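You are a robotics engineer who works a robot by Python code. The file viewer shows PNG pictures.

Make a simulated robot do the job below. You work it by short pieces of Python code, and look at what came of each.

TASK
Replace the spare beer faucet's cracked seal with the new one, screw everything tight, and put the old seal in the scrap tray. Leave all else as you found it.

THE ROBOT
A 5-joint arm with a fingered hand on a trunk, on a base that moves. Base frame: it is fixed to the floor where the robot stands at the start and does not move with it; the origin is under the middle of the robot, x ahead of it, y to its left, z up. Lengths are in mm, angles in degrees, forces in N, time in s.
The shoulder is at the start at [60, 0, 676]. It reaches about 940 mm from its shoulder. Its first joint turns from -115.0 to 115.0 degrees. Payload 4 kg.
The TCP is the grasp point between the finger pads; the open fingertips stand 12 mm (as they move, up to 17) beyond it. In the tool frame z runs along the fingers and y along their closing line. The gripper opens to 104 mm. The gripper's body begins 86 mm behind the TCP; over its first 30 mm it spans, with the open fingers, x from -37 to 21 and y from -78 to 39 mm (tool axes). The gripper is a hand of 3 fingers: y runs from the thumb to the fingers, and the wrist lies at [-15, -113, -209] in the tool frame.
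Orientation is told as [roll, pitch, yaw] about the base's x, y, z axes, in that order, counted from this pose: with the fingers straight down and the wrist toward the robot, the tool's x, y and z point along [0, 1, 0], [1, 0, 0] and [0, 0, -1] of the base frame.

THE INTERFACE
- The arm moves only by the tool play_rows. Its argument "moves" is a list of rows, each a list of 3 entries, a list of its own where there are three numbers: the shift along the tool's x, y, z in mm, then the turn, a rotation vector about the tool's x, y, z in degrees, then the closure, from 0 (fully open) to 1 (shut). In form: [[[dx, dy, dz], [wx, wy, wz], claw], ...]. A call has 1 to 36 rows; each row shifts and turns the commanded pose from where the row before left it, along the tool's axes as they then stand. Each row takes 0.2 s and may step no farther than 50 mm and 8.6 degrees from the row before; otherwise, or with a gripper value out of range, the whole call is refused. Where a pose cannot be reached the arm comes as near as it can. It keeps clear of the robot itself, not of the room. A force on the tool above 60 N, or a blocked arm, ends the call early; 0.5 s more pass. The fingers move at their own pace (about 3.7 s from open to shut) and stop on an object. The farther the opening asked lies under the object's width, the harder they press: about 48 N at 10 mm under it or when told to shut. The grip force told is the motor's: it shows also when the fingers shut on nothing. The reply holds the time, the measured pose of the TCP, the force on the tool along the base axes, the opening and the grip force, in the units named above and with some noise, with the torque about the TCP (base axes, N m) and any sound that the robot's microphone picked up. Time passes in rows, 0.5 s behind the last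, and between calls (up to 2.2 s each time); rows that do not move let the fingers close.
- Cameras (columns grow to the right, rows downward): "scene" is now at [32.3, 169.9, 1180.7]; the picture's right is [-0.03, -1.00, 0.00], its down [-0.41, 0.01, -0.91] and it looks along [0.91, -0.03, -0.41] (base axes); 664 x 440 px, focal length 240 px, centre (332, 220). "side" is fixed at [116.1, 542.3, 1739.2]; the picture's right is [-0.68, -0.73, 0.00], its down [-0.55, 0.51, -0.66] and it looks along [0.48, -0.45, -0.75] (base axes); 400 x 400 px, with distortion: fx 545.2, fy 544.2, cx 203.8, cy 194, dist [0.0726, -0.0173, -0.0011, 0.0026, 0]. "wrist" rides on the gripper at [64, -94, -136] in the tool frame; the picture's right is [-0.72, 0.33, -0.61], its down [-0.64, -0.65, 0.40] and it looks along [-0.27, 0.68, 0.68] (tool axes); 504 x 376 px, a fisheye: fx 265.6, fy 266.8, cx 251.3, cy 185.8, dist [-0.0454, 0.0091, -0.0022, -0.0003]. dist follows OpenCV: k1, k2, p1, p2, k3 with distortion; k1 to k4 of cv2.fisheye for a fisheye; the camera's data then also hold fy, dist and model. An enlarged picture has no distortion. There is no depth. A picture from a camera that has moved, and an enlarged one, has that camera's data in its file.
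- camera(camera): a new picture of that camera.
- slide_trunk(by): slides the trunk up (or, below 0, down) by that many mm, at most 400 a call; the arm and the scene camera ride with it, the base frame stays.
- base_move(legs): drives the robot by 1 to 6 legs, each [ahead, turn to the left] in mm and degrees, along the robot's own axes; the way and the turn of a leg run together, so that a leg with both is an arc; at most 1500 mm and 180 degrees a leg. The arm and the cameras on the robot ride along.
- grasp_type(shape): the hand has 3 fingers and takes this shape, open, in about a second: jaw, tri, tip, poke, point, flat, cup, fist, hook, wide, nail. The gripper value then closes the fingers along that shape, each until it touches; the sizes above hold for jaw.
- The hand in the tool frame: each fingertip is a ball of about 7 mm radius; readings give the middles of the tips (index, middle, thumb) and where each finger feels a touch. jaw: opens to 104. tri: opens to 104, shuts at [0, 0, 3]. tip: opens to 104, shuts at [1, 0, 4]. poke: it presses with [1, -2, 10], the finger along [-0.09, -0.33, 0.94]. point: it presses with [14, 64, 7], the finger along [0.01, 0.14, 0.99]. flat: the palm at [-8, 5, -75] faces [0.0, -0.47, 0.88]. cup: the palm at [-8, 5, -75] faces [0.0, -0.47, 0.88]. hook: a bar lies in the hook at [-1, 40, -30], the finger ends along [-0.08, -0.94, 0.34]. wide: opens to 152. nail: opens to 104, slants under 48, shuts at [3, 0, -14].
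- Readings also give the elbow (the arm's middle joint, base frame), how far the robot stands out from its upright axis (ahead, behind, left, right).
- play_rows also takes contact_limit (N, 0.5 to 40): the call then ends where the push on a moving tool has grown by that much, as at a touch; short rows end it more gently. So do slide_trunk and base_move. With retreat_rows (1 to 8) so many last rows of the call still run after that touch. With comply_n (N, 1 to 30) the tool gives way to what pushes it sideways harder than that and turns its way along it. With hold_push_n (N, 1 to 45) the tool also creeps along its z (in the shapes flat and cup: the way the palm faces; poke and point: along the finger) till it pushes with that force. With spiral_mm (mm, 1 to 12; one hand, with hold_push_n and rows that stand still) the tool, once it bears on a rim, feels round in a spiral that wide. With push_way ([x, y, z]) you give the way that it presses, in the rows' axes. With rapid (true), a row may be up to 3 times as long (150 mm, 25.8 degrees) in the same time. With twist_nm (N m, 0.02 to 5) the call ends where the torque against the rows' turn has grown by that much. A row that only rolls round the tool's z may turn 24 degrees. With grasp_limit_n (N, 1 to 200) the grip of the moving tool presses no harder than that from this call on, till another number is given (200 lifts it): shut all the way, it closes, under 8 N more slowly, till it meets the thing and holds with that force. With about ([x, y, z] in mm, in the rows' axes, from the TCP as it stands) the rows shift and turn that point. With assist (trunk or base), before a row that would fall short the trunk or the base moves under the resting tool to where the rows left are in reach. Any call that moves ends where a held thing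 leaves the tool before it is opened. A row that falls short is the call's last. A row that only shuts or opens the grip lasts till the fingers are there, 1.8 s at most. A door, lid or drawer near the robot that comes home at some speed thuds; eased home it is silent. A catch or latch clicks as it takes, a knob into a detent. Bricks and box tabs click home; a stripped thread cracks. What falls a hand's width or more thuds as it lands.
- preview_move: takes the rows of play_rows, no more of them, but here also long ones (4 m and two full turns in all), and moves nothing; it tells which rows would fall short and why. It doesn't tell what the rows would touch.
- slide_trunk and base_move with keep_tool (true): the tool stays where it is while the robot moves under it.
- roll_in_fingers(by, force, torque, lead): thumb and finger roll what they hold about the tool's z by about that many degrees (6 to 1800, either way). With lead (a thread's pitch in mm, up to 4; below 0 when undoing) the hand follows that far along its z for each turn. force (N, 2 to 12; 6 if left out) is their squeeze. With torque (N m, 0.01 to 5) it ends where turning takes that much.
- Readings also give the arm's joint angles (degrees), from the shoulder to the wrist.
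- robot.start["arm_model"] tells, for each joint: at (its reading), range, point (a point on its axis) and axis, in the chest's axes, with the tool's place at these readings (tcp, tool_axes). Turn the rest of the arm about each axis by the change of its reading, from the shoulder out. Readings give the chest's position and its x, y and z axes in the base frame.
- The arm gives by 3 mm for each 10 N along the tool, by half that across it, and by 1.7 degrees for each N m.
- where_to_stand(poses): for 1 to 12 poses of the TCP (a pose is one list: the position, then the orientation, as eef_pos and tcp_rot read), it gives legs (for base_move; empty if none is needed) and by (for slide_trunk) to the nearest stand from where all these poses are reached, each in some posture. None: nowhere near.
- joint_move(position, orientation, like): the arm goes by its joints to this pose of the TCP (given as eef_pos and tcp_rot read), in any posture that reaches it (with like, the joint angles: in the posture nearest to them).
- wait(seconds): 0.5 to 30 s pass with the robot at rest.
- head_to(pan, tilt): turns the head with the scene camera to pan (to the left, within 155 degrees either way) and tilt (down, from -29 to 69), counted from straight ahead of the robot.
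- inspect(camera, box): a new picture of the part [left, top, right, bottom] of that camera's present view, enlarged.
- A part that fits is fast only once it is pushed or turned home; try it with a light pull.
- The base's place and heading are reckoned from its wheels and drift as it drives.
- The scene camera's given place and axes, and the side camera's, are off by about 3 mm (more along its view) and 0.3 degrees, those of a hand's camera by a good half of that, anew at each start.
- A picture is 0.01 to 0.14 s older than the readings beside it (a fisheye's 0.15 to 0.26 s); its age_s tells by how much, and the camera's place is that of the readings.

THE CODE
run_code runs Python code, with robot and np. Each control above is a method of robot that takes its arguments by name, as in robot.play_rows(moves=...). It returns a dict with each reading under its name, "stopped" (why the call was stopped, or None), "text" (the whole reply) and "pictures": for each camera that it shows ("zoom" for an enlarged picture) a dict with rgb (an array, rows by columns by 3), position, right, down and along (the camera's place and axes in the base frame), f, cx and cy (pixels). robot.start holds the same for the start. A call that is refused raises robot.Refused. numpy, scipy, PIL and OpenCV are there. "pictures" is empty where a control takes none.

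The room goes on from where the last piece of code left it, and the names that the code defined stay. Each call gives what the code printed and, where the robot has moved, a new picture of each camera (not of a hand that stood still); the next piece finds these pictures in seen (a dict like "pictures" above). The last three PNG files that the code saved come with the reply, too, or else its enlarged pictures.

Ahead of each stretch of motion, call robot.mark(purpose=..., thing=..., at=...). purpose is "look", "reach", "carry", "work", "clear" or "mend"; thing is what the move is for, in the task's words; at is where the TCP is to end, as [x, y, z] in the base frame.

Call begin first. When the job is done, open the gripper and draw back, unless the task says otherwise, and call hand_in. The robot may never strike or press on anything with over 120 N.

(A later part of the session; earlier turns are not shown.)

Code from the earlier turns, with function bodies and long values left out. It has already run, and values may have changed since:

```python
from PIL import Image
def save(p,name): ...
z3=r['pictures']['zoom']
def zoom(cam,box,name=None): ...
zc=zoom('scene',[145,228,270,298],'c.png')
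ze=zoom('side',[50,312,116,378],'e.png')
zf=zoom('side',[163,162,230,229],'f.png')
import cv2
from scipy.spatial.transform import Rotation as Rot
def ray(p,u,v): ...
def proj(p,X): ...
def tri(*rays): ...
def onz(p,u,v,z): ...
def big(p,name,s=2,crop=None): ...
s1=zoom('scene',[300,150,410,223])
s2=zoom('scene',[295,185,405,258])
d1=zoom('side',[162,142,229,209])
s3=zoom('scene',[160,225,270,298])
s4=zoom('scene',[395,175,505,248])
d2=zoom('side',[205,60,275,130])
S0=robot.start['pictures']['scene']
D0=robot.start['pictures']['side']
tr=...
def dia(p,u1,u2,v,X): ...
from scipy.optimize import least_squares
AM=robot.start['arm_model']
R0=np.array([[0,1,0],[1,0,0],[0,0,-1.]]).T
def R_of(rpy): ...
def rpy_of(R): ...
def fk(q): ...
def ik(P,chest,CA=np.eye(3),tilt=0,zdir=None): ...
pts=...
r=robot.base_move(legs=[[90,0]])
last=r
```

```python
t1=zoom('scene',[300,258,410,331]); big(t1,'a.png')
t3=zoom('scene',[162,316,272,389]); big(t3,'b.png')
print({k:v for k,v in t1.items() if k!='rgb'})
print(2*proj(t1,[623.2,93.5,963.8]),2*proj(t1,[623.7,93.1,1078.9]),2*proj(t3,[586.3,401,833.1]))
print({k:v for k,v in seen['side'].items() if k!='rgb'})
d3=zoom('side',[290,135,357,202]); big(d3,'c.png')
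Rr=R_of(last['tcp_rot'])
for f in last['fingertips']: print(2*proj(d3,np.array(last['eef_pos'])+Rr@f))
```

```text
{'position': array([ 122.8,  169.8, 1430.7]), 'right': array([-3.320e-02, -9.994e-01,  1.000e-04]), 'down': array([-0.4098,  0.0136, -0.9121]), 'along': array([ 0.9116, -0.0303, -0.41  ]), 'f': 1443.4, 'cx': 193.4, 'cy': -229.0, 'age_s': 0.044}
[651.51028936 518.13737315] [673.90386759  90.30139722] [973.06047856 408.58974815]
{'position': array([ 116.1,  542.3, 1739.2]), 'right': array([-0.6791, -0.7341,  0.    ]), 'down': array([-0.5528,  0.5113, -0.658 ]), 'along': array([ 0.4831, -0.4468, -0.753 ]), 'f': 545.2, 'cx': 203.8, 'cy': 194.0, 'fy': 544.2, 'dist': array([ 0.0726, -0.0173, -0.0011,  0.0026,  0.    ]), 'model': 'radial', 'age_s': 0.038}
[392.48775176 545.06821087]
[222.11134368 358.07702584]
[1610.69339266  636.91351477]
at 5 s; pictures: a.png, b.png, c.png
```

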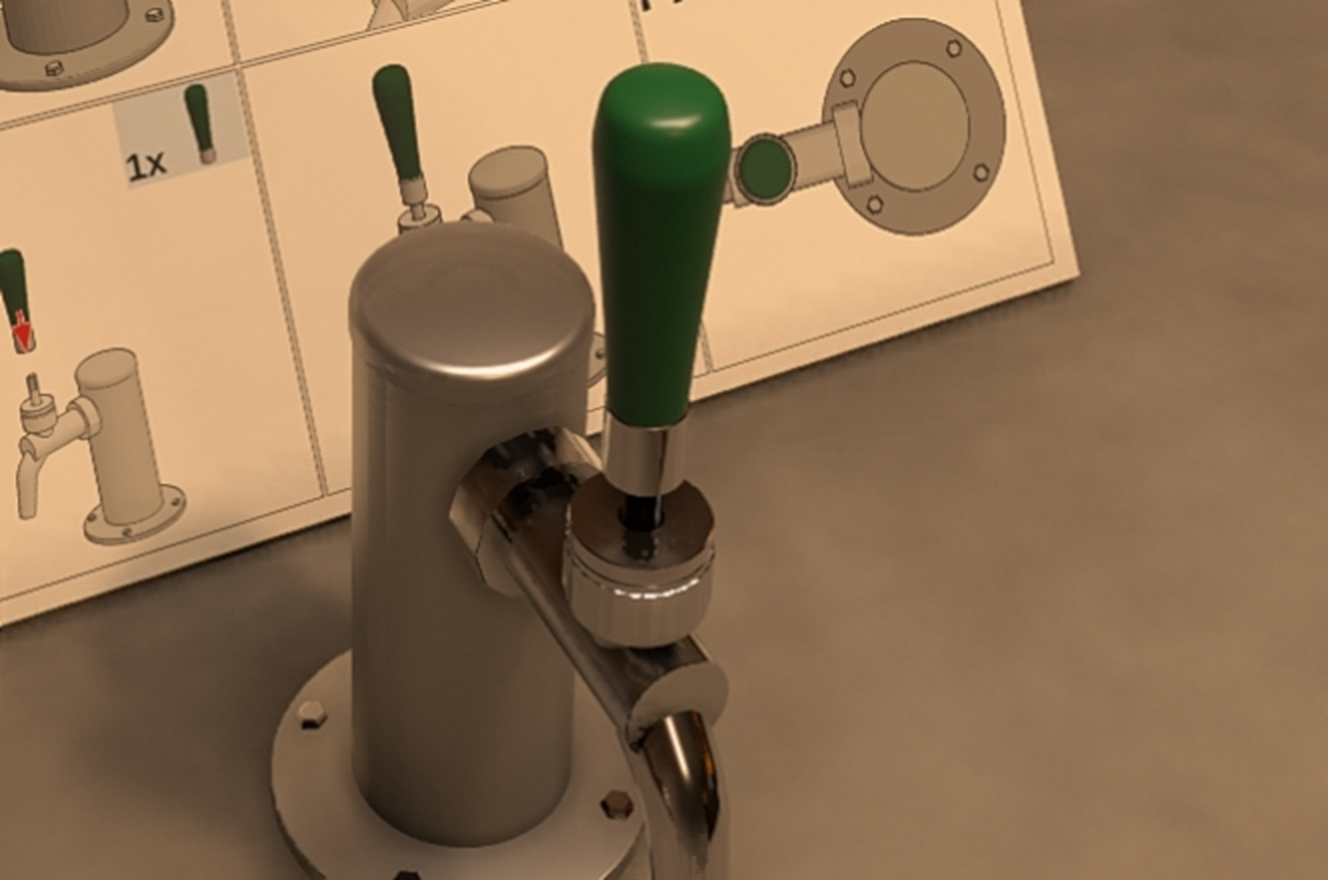

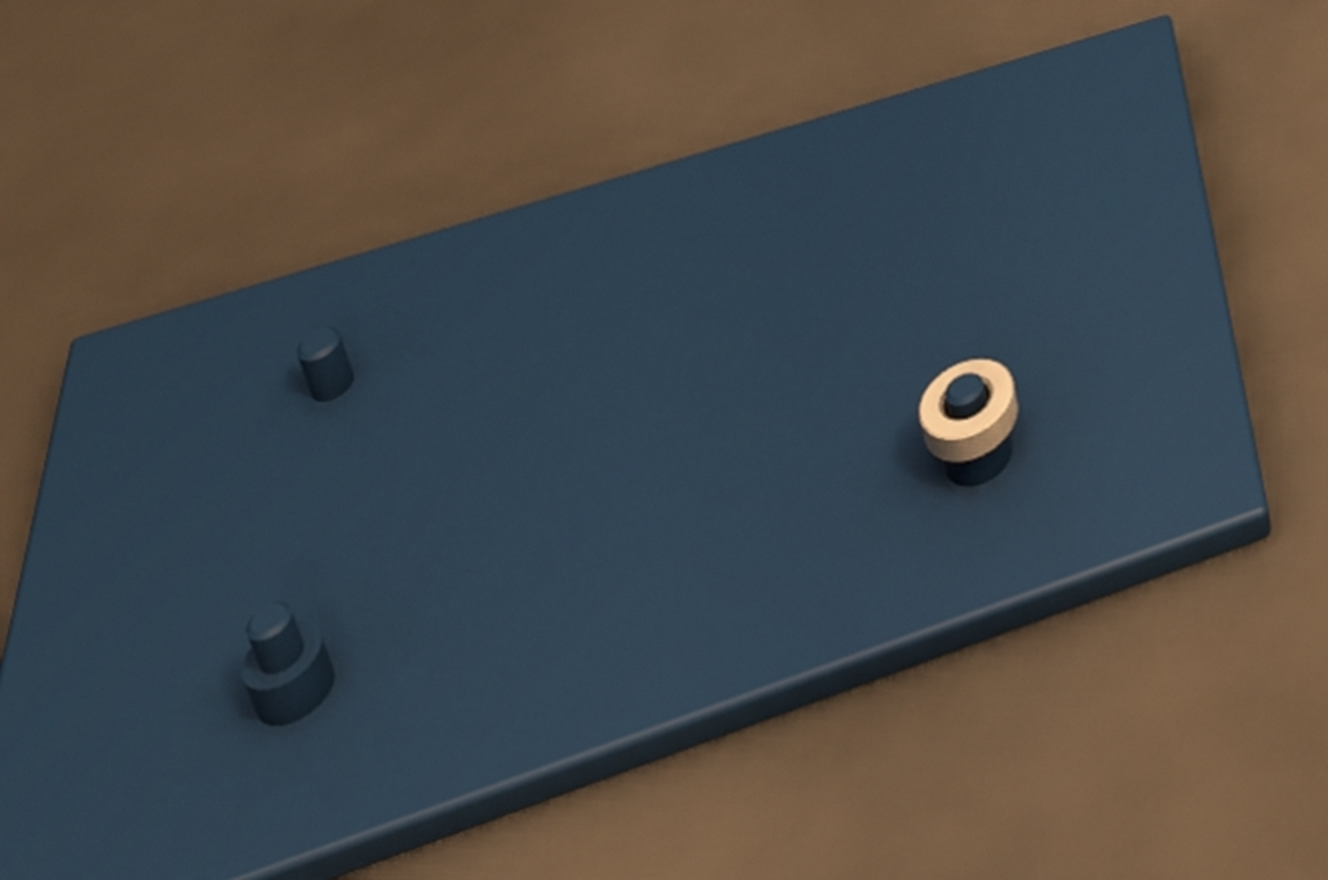

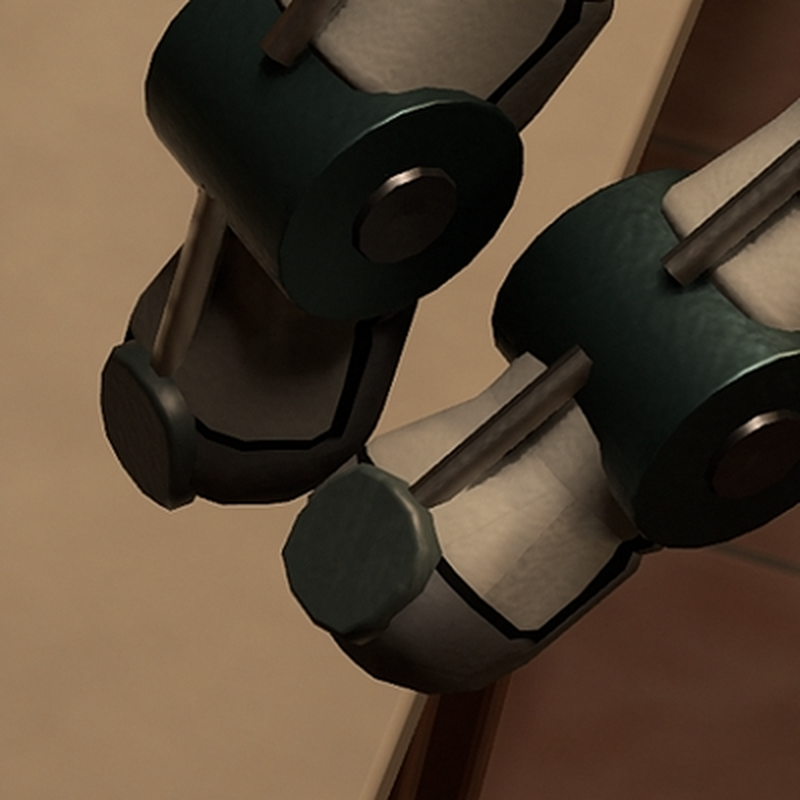

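```python
for i in range(4):
    r=robot.camera(camera='wrist');print({k:v for k,v in r.items() if k!='pictures'}, r['pictures']['wrist']['position'],r['pictures']['wrist']['along'])
print('seal',tri(ray(s3,949/2,361/2),ray(t3,967/2,400/2)))
print('peg1 top',tri(ray(s3,282/2,338/2),ray(t3,320/2,342/2)))
print('peg2 top',tri(ray(s3,223/2,491/2),ray(t3,269/2,621/2)))
print('peg3 top',tri(ray(s3,946/2,347/2),ray(t3,964/2,388/2)),tri(ray(s3,946/2,347/2),ray(ze,194,183)))
print('bonnet',tri(ray(s1,643/2,637/2),ray(t1,641/2,521/2)))
CH=np.array([91,0.5,926.])
def Rdown(P,tilt=0):
    return ik(P,CH,tilt=tilt)[1]
def rows_between(poses,p,R):
    rows=[]
    for P,Q,c in poses:
        d=R.T@(np.array(P)-p);w=Rot.from_matrix(R.T@Q).as_rotvec(degrees=True)
        rows.append([[float(x) for x in d],[float(x) for x in w],float(c)]);p=np.array(P,float);R=Q
    return rows
# joint-space path to above the handle
q0=np.array(last['joint angles']);x,Rg,e=ik([623,95,1125],CH);q1=np.array([x[0],x[1],0,x[2],0,x[3],x[4]])
N=20;poses=[]
for i in range(1,N+1):
    s=i/N;s=s*s*(3-2*s)
    p,R=fk(q0+(q1-q0)*s);R=Rot.from_matrix(R).as_matrix();poses.append((p+CH,R,0.45*s))
p,R=fk(q0);print(p+CH)
rows=rows_between(poses,np.array([226,273.8,1454.4]),R_of(last['tcp_rot']))
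print([np.round(a[0]) for a in poses]);print(max(np.linalg.norm(a[0]) for a in rows),max(np.linalg.norm(a[1]) for a in rows))
print(robot.preview_move(moves=rows)['text'])
```

```text
{'stopped': None, 'text': 'taken', 'taken': ''} [ 118.6  155.9 1531.3] [ 0.5583  0.7797 -0.2834]
{'stopped': None, 'text': 'taken', 'taken': ''} [ 118.6  155.9 1531.3] [ 0.5583  0.7797 -0.2834]
{'stopped': None, 'text': 'taken', 'taken': ''} [ 118.6  155.9 1531.3] [ 0.5583  0.7797 -0.2834]
{'stopped': None, 'text': 'taken', 'taken': ''} [ 118.6  155.9 1531.3] [ 0.5583  0.7797 -0.2834]
seal (array([591.7, 404. , 829.2]), [0.6, 0.6])
peg1 top (array([617.6, 565.7, 822.4]), [0.4, 0.4])
peg2 top (array([541.1, 535.2, 832.8]), [0.5, 0.5])
peg3 top (array([592.2, 404.3, 832.6]), [0.6, 0.6]) (array([586. , 401.1, 836.4]), [0.1, 0.1])
bonnet (array([622.4,  95. , 963.7]), [0.9, 0.9])
[ 226.52196484  273.82690299 1454.74755831]
[array([ 229.,  275., 1453.]), array([ 238.,  280., 1448.]), array([ 252.,  286., 1440.]), array([ 271.,  293., 1430.]), array([ 294.,  300., 1416.]), array([ 323.,  304., 1400.]), array([ 354.,  306., 1381.]), array([ 388.,  303., 1359.]), array([ 424.,  295., 1336.]), array([ 459.,  283., 1311.]), array([ 493.,  266., 1285.]), array([ 523.,  244., 1259.]), array([ 550.,  220., 1233.]), array([ 572.,  195., 1208.]), array([ 590.,  169., 1186.]), array([ 603.,  145., 1166.]), array([ 613.,  125., 1149.]), array([ 619.,  109., 1136.]), array([ 622.,   99., 1128.]), array([ 623.,   95., 1125.])]
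45.76049232572223 4.937200672035993
every row is in reach
fingertips at the last pose, as now bent (base frame): [[679.0, 110.0, 1123.0], [683.0, 93.0, 1122.0], [565.0, 84.0, 1124.0]]
at 5 s; pictures: scene, wrist, side
```

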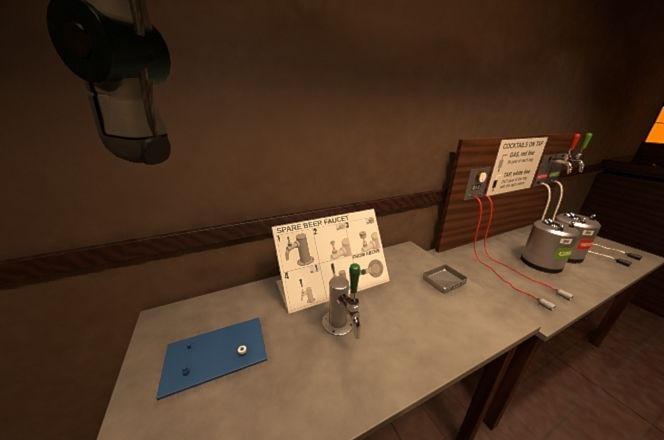

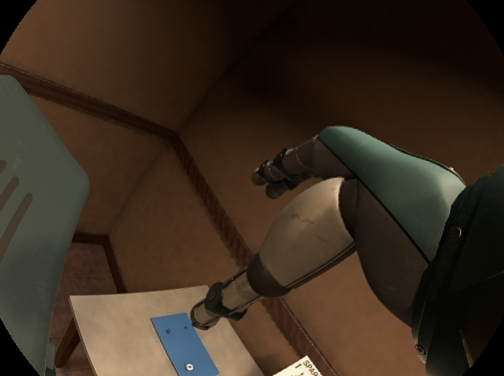

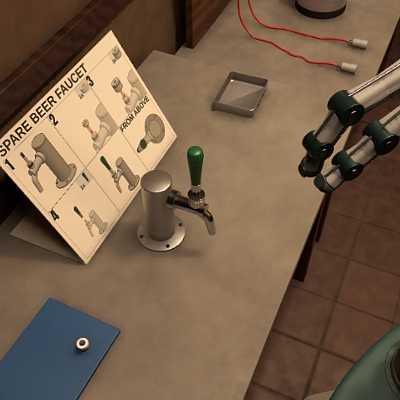

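```python
LOG=[]
def campose():
    p=robot.camera(camera='wrist')['pictures']['wrist']
    C=Rot.from_matrix(np.array([p['right'],p['down'],p['along']]).T).as_matrix()
    return np.array(p['position']),C
def note_pose(r):
    c,C=campose();R=R_of(r['tcp_rot'])
    LOG.append((C.T@(np.array(r['eef_pos'])-c),C.T@R))
def pose():
    c,C=campose()
    t=np.mean([l[0] for l in LOG],0);Q=Rot.from_matrix([l[1] for l in LOG]).mean().as_matrix()
    return c+C@t,C@Q
def show(r,full=False):
    global last
    last=r;note_pose(r);p,R=pose()
    skip=('elbow','trunk travel','robot x','stands out','chest axes','head pan','shape')
    print('\n'.join(l for l in r['text'].split('\n') if full or not l.startswith(skip)))
    print('POSE',p.round(1),rpy_of(R).round(2),'stopped:',r['stopped'])
note_pose(last)
W0=robot.start['pictures']['wrist'];C=Rot.from_matrix(np.array([W0['right'],W0['down'],W0['along']]).T).as_matrix()
LOG.append((C.T@(np.array(robot.start['eef_pos'])-W0['position']),C.T@R_of(robot.start['tcp_rot'])))
robot.mark(purpose='reach',thing='faucet handle',at=[623,95,1112])
r=robot.grasp_type(shape='tip');show(r)
x,Rg,e=ik([623,95,1112],CH);q1=np.array([x[0],x[1],0,x[2],0,x[3],x[4]])
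poses=[]
for i in range(1,N+1):
    s=i/N;s=s*s*(3-2*s)
    p,R=fk(q0+(q1-q0)*s);R=Rot.from_matrix(R).as_matrix();poses.append((p+CH,R,0.5*s))
r=robot.play_rows(moves=rows_between(poses,*pose()));show(r,True)
print([ (-l[1].T@l[0]).round(1) for l in LOG])
```

```text
time: 6.0
eef_pos: [225.3, 274.0, 1455.2]
tcp_rot: [3.5, -28.6, 68.1]
ft_force: [-0.6, 0.3, -0.3]
wrist_torque: [-0.04, 0.0, 0.01]
grip_width: 102.9
finger_force: 0.1
fingertips: [[1.7, 57.1, 3.2], [-9.4, -2.5, -44.3], [-0.5, -59.0, 2.4]]
joint angles: [-71.1, -17.8, 0.0, 49.1, 0.0, 83.2, 3.4]
chest position: [91.1, 1.5, 926.0]
POSE [ 225.5  274.  1454.5] [  3.5  -28.6   68.12] stopped: None
time: 10.4
eef_pos: [624.4, 94.6, 1110.1]
tcp_rot: [-0.2, 0.1, 9.7]
ft_force: [0.4, -0.8, 0.0]
wrist_torque: [0.04, -0.03, -0.01]
grip_width: 52.9
finger_force: 0.0
shape: tip
fingertips: [[-0.1, 32.7, 3.5], [-8.6, -2.9, -47.1], [0.2, -34.1, 2.7]]
joint angles: [-9.5, -3.6, 0.0, 91.2, 0.0, 55.5, -0.3]
elbow: [167.6, 0.8, 1263.3]
joints allow a turn about the tool's z of: [0.0, 0.0]
trunk travel left (down, up): [-439.0, 551.0]
robot x, y, heading: [91.8, -0.9, 0.2]
stands out: [585.0, 286.0, 326.0, 326.0]
chest position: [91.0, 1.5, 926.0]
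chest axes: [[1.0, 0.0005, 0.0001], [-0.0005, 1.0, -0.0001], [-0.0001, 0.0001, 1.0]]
head pan, tilt: [-1.9, 24.2]
POSE [ 623.8   94.8 1110.3] [-0.13  0.06  9.7 ] stopped: None
[array([  63.1,  -94.6, -134.8]), array([  64. ,  -93.9, -136.6]), array([  63.1,  -94.6, -134.8]), array([  63.5,  -95.2, -135.7])]
at 10 s; pictures: scene, wrist, side
```

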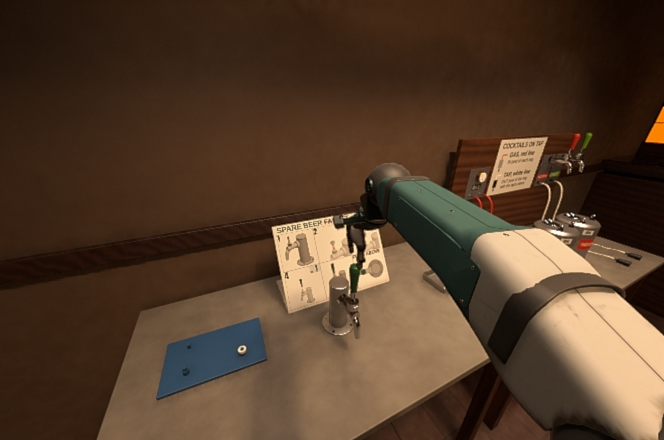

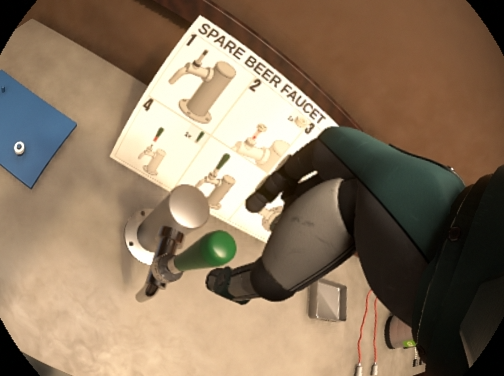

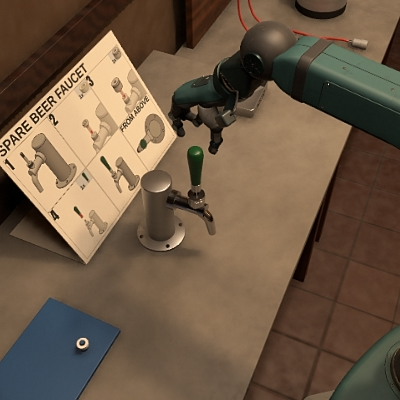

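```python
def projfull(p,X):
    d=np.array(X,float)-p['position'];c=np.array([d@p['right'],d@p['down'],d@p['along']])
    K=np.array([[p['f'],0,p['cx']],[0,p.get('fy',p['f']),p['cy']],[0,0,1.]])
    if p.get('model')=='fisheye': return cv2.fisheye.projectPoints(c.reshape(1,1,3),np.zeros(3),np.zeros(3),K,np.array(p['dist']))[0].ravel()
    return cv2.projectPoints(c.reshape(1,1,3),np.zeros(3),np.zeros(3),K,np.array(p.get('dist',np.zeros(5))))[0].ravel()
def zoomat(cam,X,k=6):
    p=robot.camera(camera=cam)['pictures'][cam];h,w=p['rgb'].shape[:2];u,v=projfull(p,X)
    a,b=w/k/2,h/k/2;u=np.clip(u,a,w-a);v=np.clip(v,b,h-b)
    return zoom(cam,[int(round(u-a)),int(round(v-b)),int(round(u+a)),int(round(v+b))])
def circ(c,r,R=np.eye(3),n=48):
    t=np.linspace(0,2*np.pi,n,endpoint=False);return np.array(c,float)+(np.c_[np.cos(t),np.sin(t),0*t]*r)@R.T
def overlay(p,name,circles=(),balls=(),s=2,gam=1.0):
    im=cv2.resize(p['rgb'],None,fx=s,fy=s,interpolation=cv2.INTER_CUBIC)
    if gam!=1: im=(255*(im/255.)**gam).astype(np.uint8)
    for c in circles:
        for u,v in proj(p,circ(*c))*s: cv2.circle(im,(int(round(u)),int(round(v))),1,(0,255,255),-1)
    for c,r in balls:
        d=np.array(c)-p['position'];d/=np.linalg.norm(d);a=np.cross(d,[0,0,1]);a/=np.linalg.norm(a)
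        for u,v in proj(p,np.vstack([circ(c,r,np.array([a,np.cross(d,a),d]).T,32),c]))*s: cv2.circle(im,(int(round(u)),int(round(v))),1,(255,0,0),-1)
    Image.fromarray(im).save(name)
def tips():
    p,R=pose();return [(p+R@np.array(f),7) for f in (last['fingertips'][0],last['fingertips'][2])]
def faucet(x,y,dz=0): return [([x,y,963.8+dz],16.5),([x,y,996.8+dz],9.5),([x,y,1066+dz],14.5)]
w1=zoomat('wrist',[623,94,1065],3);overlay(w1,'a.png',faucet(623,94),tips(),gam=.7)
u1=zoomat('scene',[623,94,1065]);overlay(u1,'b.png',faucet(623,94),tips(),gam=.7)
v1=zoomat('side',[623,94,1080],5);overlay(v1,'c.png',faucet(623,94),tips(),gam=.7)
```

```text
at 10 s; pictures: a.png, b.png, c.png
```

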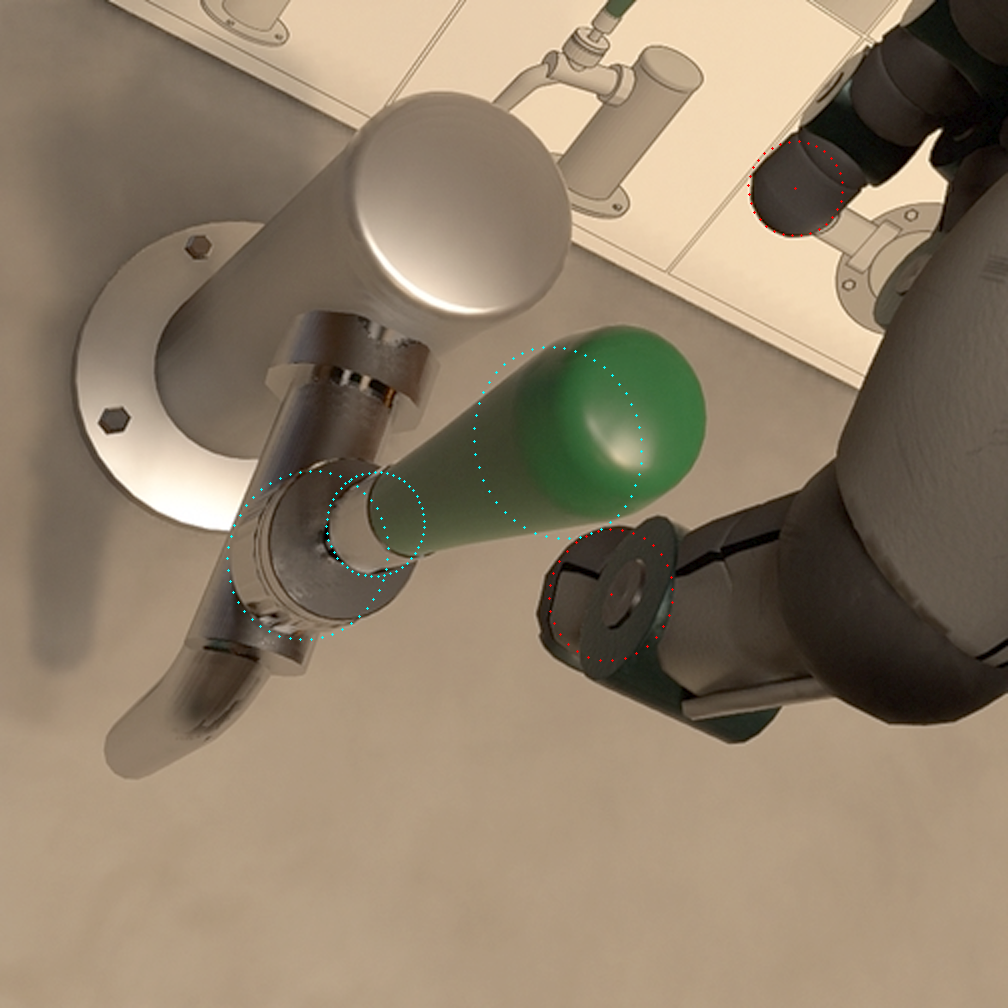

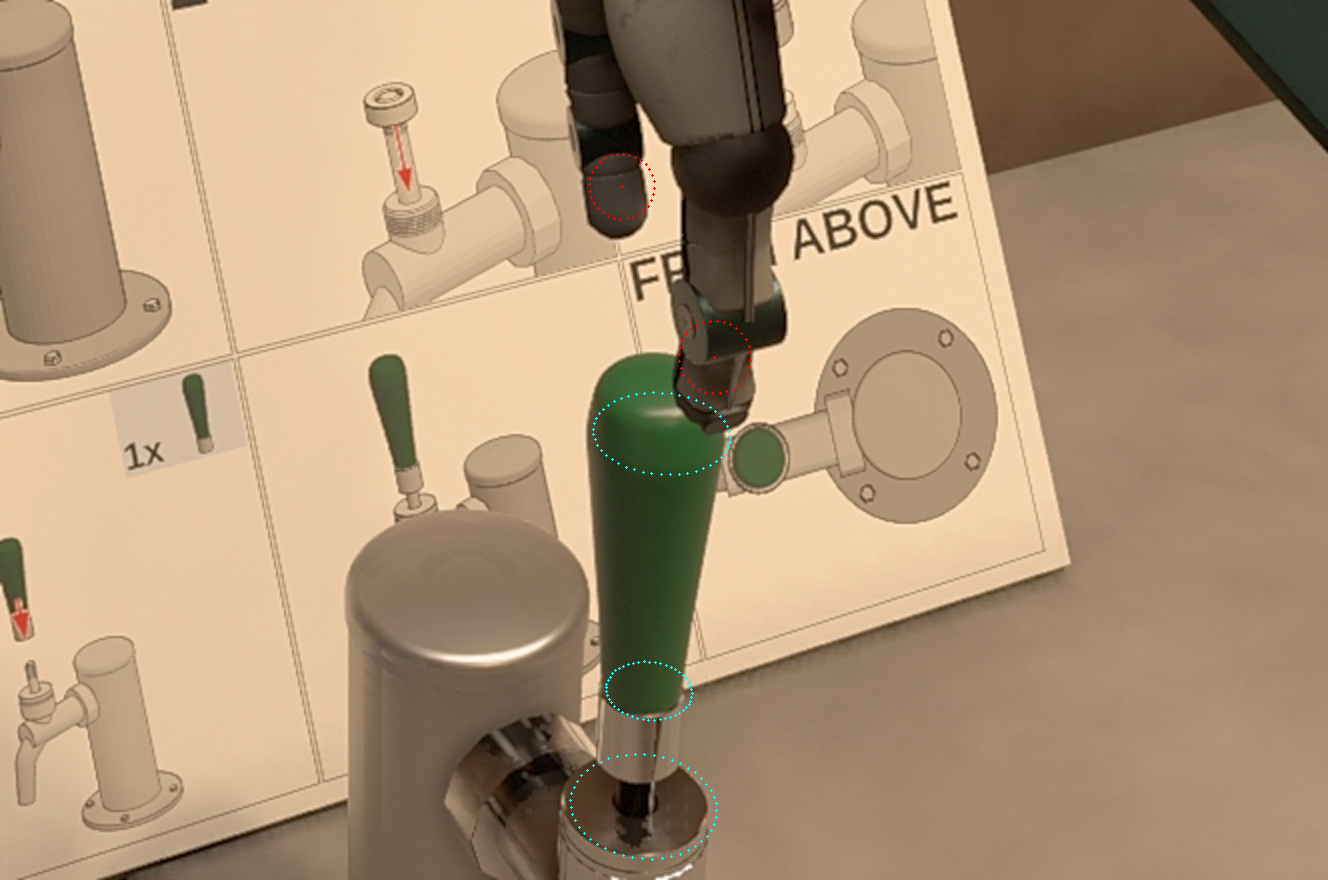

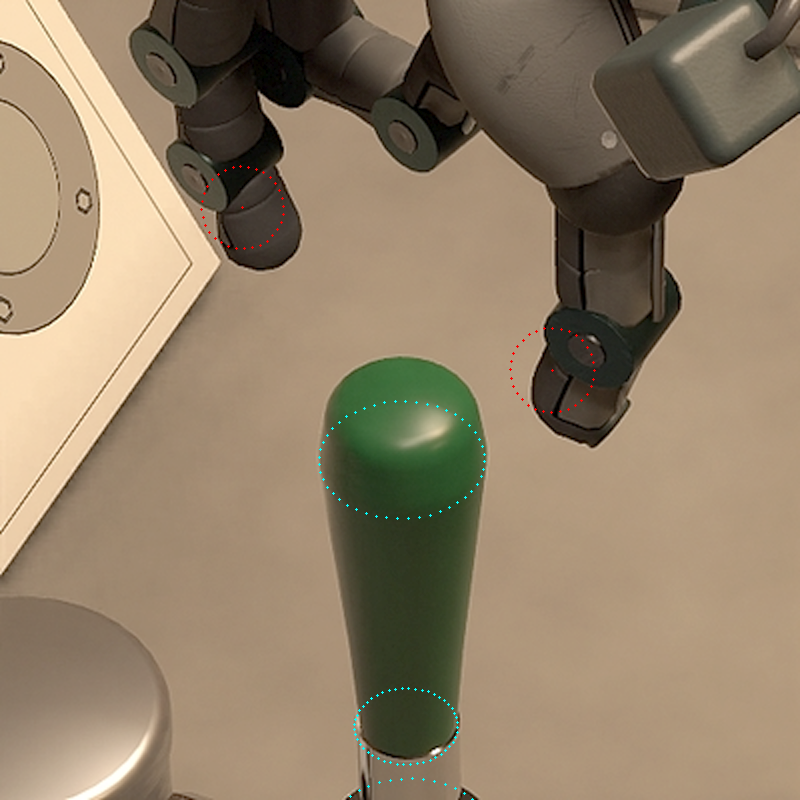

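```python
w2=zoomat('wrist',[590,403,833],6);big(w2,'a.png')
w3=zoomat('wrist',[623,94,985],6);big(w3,'b.png')
w4=zoomat('wrist',[690,110,850],3);big(w4,'c.png')
TIP1=tips()[0][0]
print(TIP1,tri(ray(u1,617/2,205/2),ray(v1,261/2,229/2)))
print('ferrule',tri(ray(u1,642/2,688/2),ray(v1,409/2,722/2)))
```

```text
[ 656.08994966  100.1796232  1106.77061137] (array([ 649.8,  101.6, 1106.3]), [0.4, 0.4])
ferrule (array([ 620.4,   95.7, 1000.4]), [0.6, 0.6])
at 10 s; pictures: a.png, b.png, c.png
```

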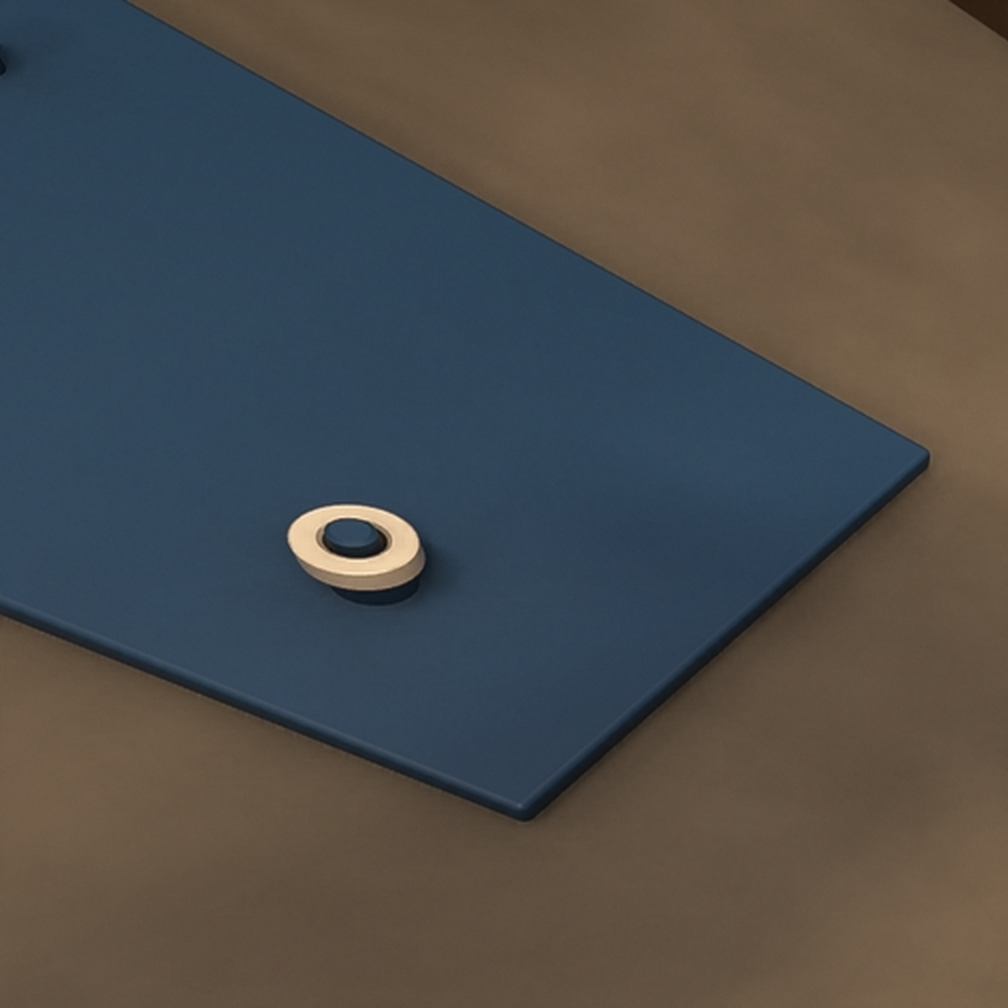

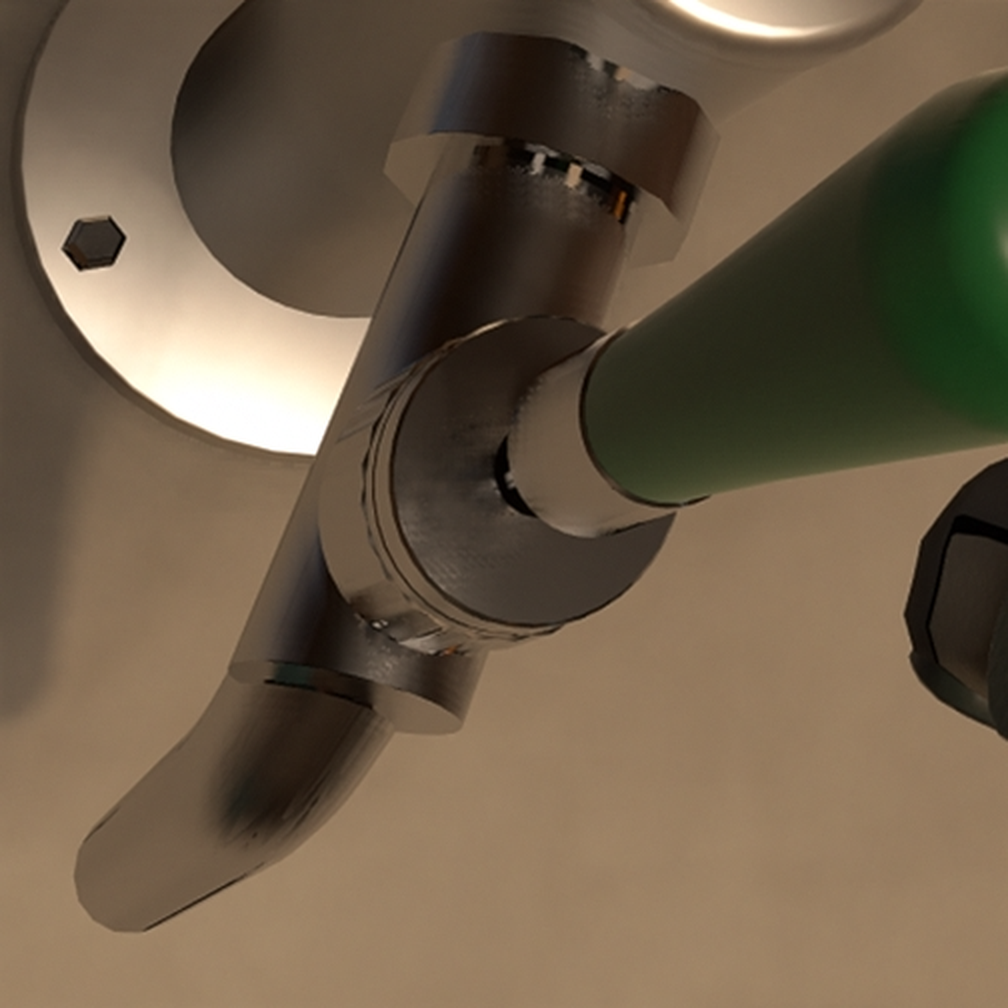

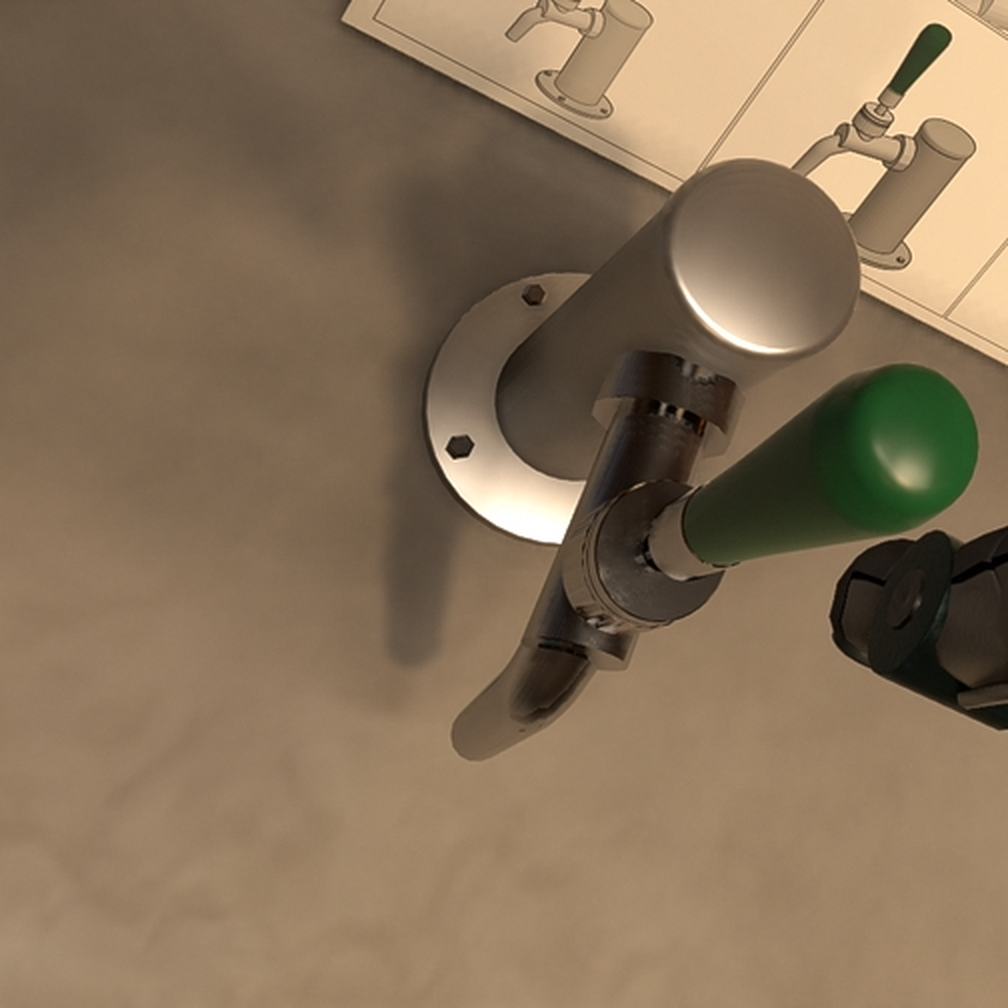

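```python
pt,Rt=pose()
for p in (w1,w2,w3,w4): p['g']='wrist';p['Rt']=Rt;p['pt']=pt
for p in (s1,s2,s3,s4,zc): p['g']='scene0'
for p in (t1,t3,u1): p['g']='scene'
for p in (d1,d2,d3,z3,ze,zf,v1,D0): p['g']='side'
def zoom(cam,box,name=None):
    z=robot.inspect(camera=cam,box=box)['pictures']['zoom'];z['g']=cam;z['pt'],z['Rt']=pose()
    if name: save(z,name)
    return z
OBS=[]
def ob(name,*lst):
    for t in lst: OBS.append((name,t[0],t[1]/2,t[2]/2,t[3] if len(t)>3 else 1.0))
ob('bon',(s1,643,637),(d1,407,620),(t1,641,521),(u1,635,804),(w3,535,472))
ob('fer',(s1,651,490),(d1,403.5,478,1.5),(t1,648,408),(u1,642,692),(w3,664,414,2))
ob('b1',(s2,463,749),(z3,320,708),(w3,96,241),(w4,461,445))
ob('b2',(s2,678,697),(z3,404,570),(t1,617,801))
ob('b3',(s2,363,641),(z3,154,646),(t1,312,711),(w4,535,293))
ob('seal',(s3,949,361),(t3,967,400),(ze,391,376),(w2,354,540))
ob('p3',(s3,946,347),(t3,964,388),(ze,388,366),(w2,350,533))
ob('p1',(s3,282,338),(t3,320,342))
ob('p2',(s3,223,491),(t3,269,621))
ob('m1',(s3,1163,156,1.5),(t3,1168,16,1.5),(w2,927,453,1.5))
ob('m2',(s3,1256,469,1.5),(t3,1265,508,1.5),(w2,524,808,1.5))
ob('m3',(s3,31,359,1.5),(t3,73,341,1.5))
for i,(a,b,c,d) in enumerate([(630,517,545,568),(366,404,105,462),(630,340,300,132),(910,440,716,222)]): ob('tr%d'%i,(s4,a,b,4),(d2,c,d,5))
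ob('tip1',(u1,617,205,1.5),(v1,261,229,1.5),(w1,797,189,1.5))
KNOWN={'tip1':(TIP1,0.6)}
VERT=[('bon','fer'),('seal','p3')];LEVEL=[('b1','b2'),('b1','b3'),('m1','m2'),('m1','m3')]
def corr(p,x=None):
    x=CAL if x is None else x
    g=p['g'];o=np.array(p['position'],float)
    if g=='wrist': M=Rot.from_rotvec(p['Rt']@x[3:6],degrees=True).as_matrix();o=o+p['Rt']@x[0:3]
    elif g=='side': M=Rot.from_rotvec(x[15:18],degrees=True).as_matrix();o=o+x[12:15]
    else: M=Rot.from_rotvec(x[9:12],degrees=True).as_matrix();o=o+x[6:9]
    if g in('side','scene0'):
        Z=Rot.from_rotvec([0,0,x[20]],degrees=True).as_matrix();o=Z@o+[x[18],x[19],0];M=Z@M
    q=dict(p);q['position']=o
    for k in('right','down','along'): q[k]=M@p[k]
    return q
PRI=np.array([1.5]*3+[.2]*3+[3]*3+[.3]*3+[3.5]*3+[.3]*3+[2,2,.3])
def bundle(verbose=True):
    global CAL,PT
    names=sorted({o[0] for o in OBS});X0=[]
    for n in names:
        X0.append(KNOWN[n][0] if n in KNOWN else tri(*[ray(o[1],o[2],o[3]) for o in OBS if o[0]==n])[0])
    def f(x):
        P=dict(zip(names,x[21:].reshape(-1,3)));res=[];cache={}
        for n,p,u,v,s in OBS:
            if id(p) not in cache: cache[id(p)]=corr(p,x)
            res+=list((proj(cache[id(p)],P[n])-[u,v])/s)
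        for n,(X,s) in KNOWN.items(): res+=list((P[n]-X)/s)
        for a,b in VERT: res+=list((P[a]-P[b])[:2]/.3)
        for a,b in LEVEL: res.append((P[a]-P[b])[2]/.3)
        return np.r_[res,x[:21]/PRI]
    s=least_squares(f,np.r_[np.zeros(21),np.ravel(X0)]);CAL=s.x[:21];PT=dict(zip(names,s.x[21:].reshape(-1,3)))
    sd=np.sqrt(np.diag(np.linalg.inv(s.jac.T@s.jac)))[21:].reshape(-1,3)
    if verbose:
        print('cost',round(2*s.cost,1),'dof',len(s.fun)-len(s.x),'cal',CAL.round(2))
        for n,d in zip(names,sd): print(n,PT[n].round(1),d.round(1))
        print([(o[0],o[1]['g'],s.fun[2*i:2*i+2].round(1)) for i,o in enumerate(OBS) if np.abs(s.fun[2*i:2*i+2]).max()>1.8])
bundle()
```

```text
cost 30.6 dof 64 cal [ 0.11 -0.37 -0.39  0.03  0.2  -0.17  6.56  0.22  0.92 -0.49  0.08  0.02
  2.1  -0.18 -2.1   0.13 -0.39 -0.2   0.02  0.09 -0.05]
b1 [667.5 141.8 807.7] [1.3 1.  1.6]
b2 [692.1  84.4 807.7] [1.4 1.1 1.6]
b3 [724.8 166.  807.7] [1.4 1.  1.6]
bon [628.8  92.2 964.6] [1.  0.8 1.1]
fer [628.8  92.1 997.4] [1.  0.8 1.1]
m1 [729.4 388.2 807.7] [1.7 1.2 1.6]
m2 [583.2 330.7 807.7] [1.4 1.1 1.6]
m3 [634.3 628.4 807.7] [2.1 1.9 1.7]
p1 [622.2 560.8 820.4] [2.2 1.7 2. ]
p2 [545.7 530.3 831.3] [1.9 1.5 1.9]
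p3 [597.2 400.  831.5] [1.4 1.  1.5]
seal [597.3 400.  827.9] [1.4 1.1 1.5]
tip1 [ 655.8  100.2 1106.7] [0.6 0.6 0.6]
tr0 [ 830.2 -284.3  830.2] [5.7 4.8 4.8]
tr1 [ 925.4 -239.7  829.6] [6.3 4.7 5. ]
tr2 [ 980.7 -356.6  832. ] [7.1 5.9 5.4]
tr3 [ 889.3 -405.   830.7] [6.5 6.1 5.2]
[]
at 10 s; pictures: none, as the robot has not moved
```

```python
def Rdown(P,tilt=0):
    if tilt: return Rot.from_matrix(ik(P,CH,tilt=tilt)[1]).as_matrix()
    d=np.array(P[:2])-(CH[:2]+[60,0]);yaw=np.degrees(np.arctan2(d[1],d[0])-np.arcsin(15/np.linalg.norm(d)))
    return R_of([0,0,yaw])
CH=np.array([91,1.5,926.])
claw=0.5
def line(P,n,c=None,ease=True,hold=0,quiet=False,**kw):
    global claw
    p,R=pose();P=np.array(P,float);c=claw if c is None else c;poses=[]
    for i in range(1,n+1):
        s=i/n
        if ease: s=s*s*(3-2*s)
        X=p+(P-p)*s;poses.append((X,Rdown(X),c))
    poses+=[poses[-1]]*hold
    r=robot.play_rows(moves=rows_between(poses,p,R),**kw);claw=c;show(r);return r
def tcp_for(xy,z,off=(0.05,-0.7)):
    R=Rdown([xy[0],xy[1],z]);return np.array([xy[0],xy[1],z])-R@np.array([off[0],off[1],0])
AX=PT['bon'][:2].copy()
G=tcp_for(AX,1066)
robot.mark(purpose='reach',thing='faucet handle',at=G.tolist())
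r=line(G,8,contact_limit=8)
def faucet(): return [([*AX,964.6],16.5),([*AX,997.4],9.5),([*AX,1067],14.6)]
w5=zoomat('wrist',[*AX,1045],3);overlay(corr(w5),'a.png',faucet(),tips(),gam=.7)
u2=zoomat('scene',[*AX,1030]);overlay(corr(u2),'b.png',faucet(),tips(),gam=.7)
v2=zoomat('side',[*AX,1040],5);overlay(corr(v2),'c.png',faucet(),tips(),gam=.7)
```

```text
time: 12.8
eef_pos: [629.4, 91.8, 1067.8]
tcp_rot: [0.0, 0.0, 9.0]
ft_force: [0.0, 0.6, 0.3]
wrist_torque: [-0.01, -0.01, 0.0]
grip_width: 52.9
finger_force: 0.0
fingertips: [[-0.1, 32.7, 3.5], [-8.6, -2.9, -47.1], [0.2, -34.1, 2.7]]
joint angles: [-9.1, -3.4, 0.0, 97.9, 0.0, 48.5, 0.1]
joints allow a turn about the tool's z of: [0.0, 0.0]
chest position: [91.1, 1.5, 926.0]
POSE [ 629.7   92.2 1067.5] [ 0.09 -0.13  9.09] stopped: None
at 13 s; pictures: scene, wrist, side, a.png, b.png, c.png
```

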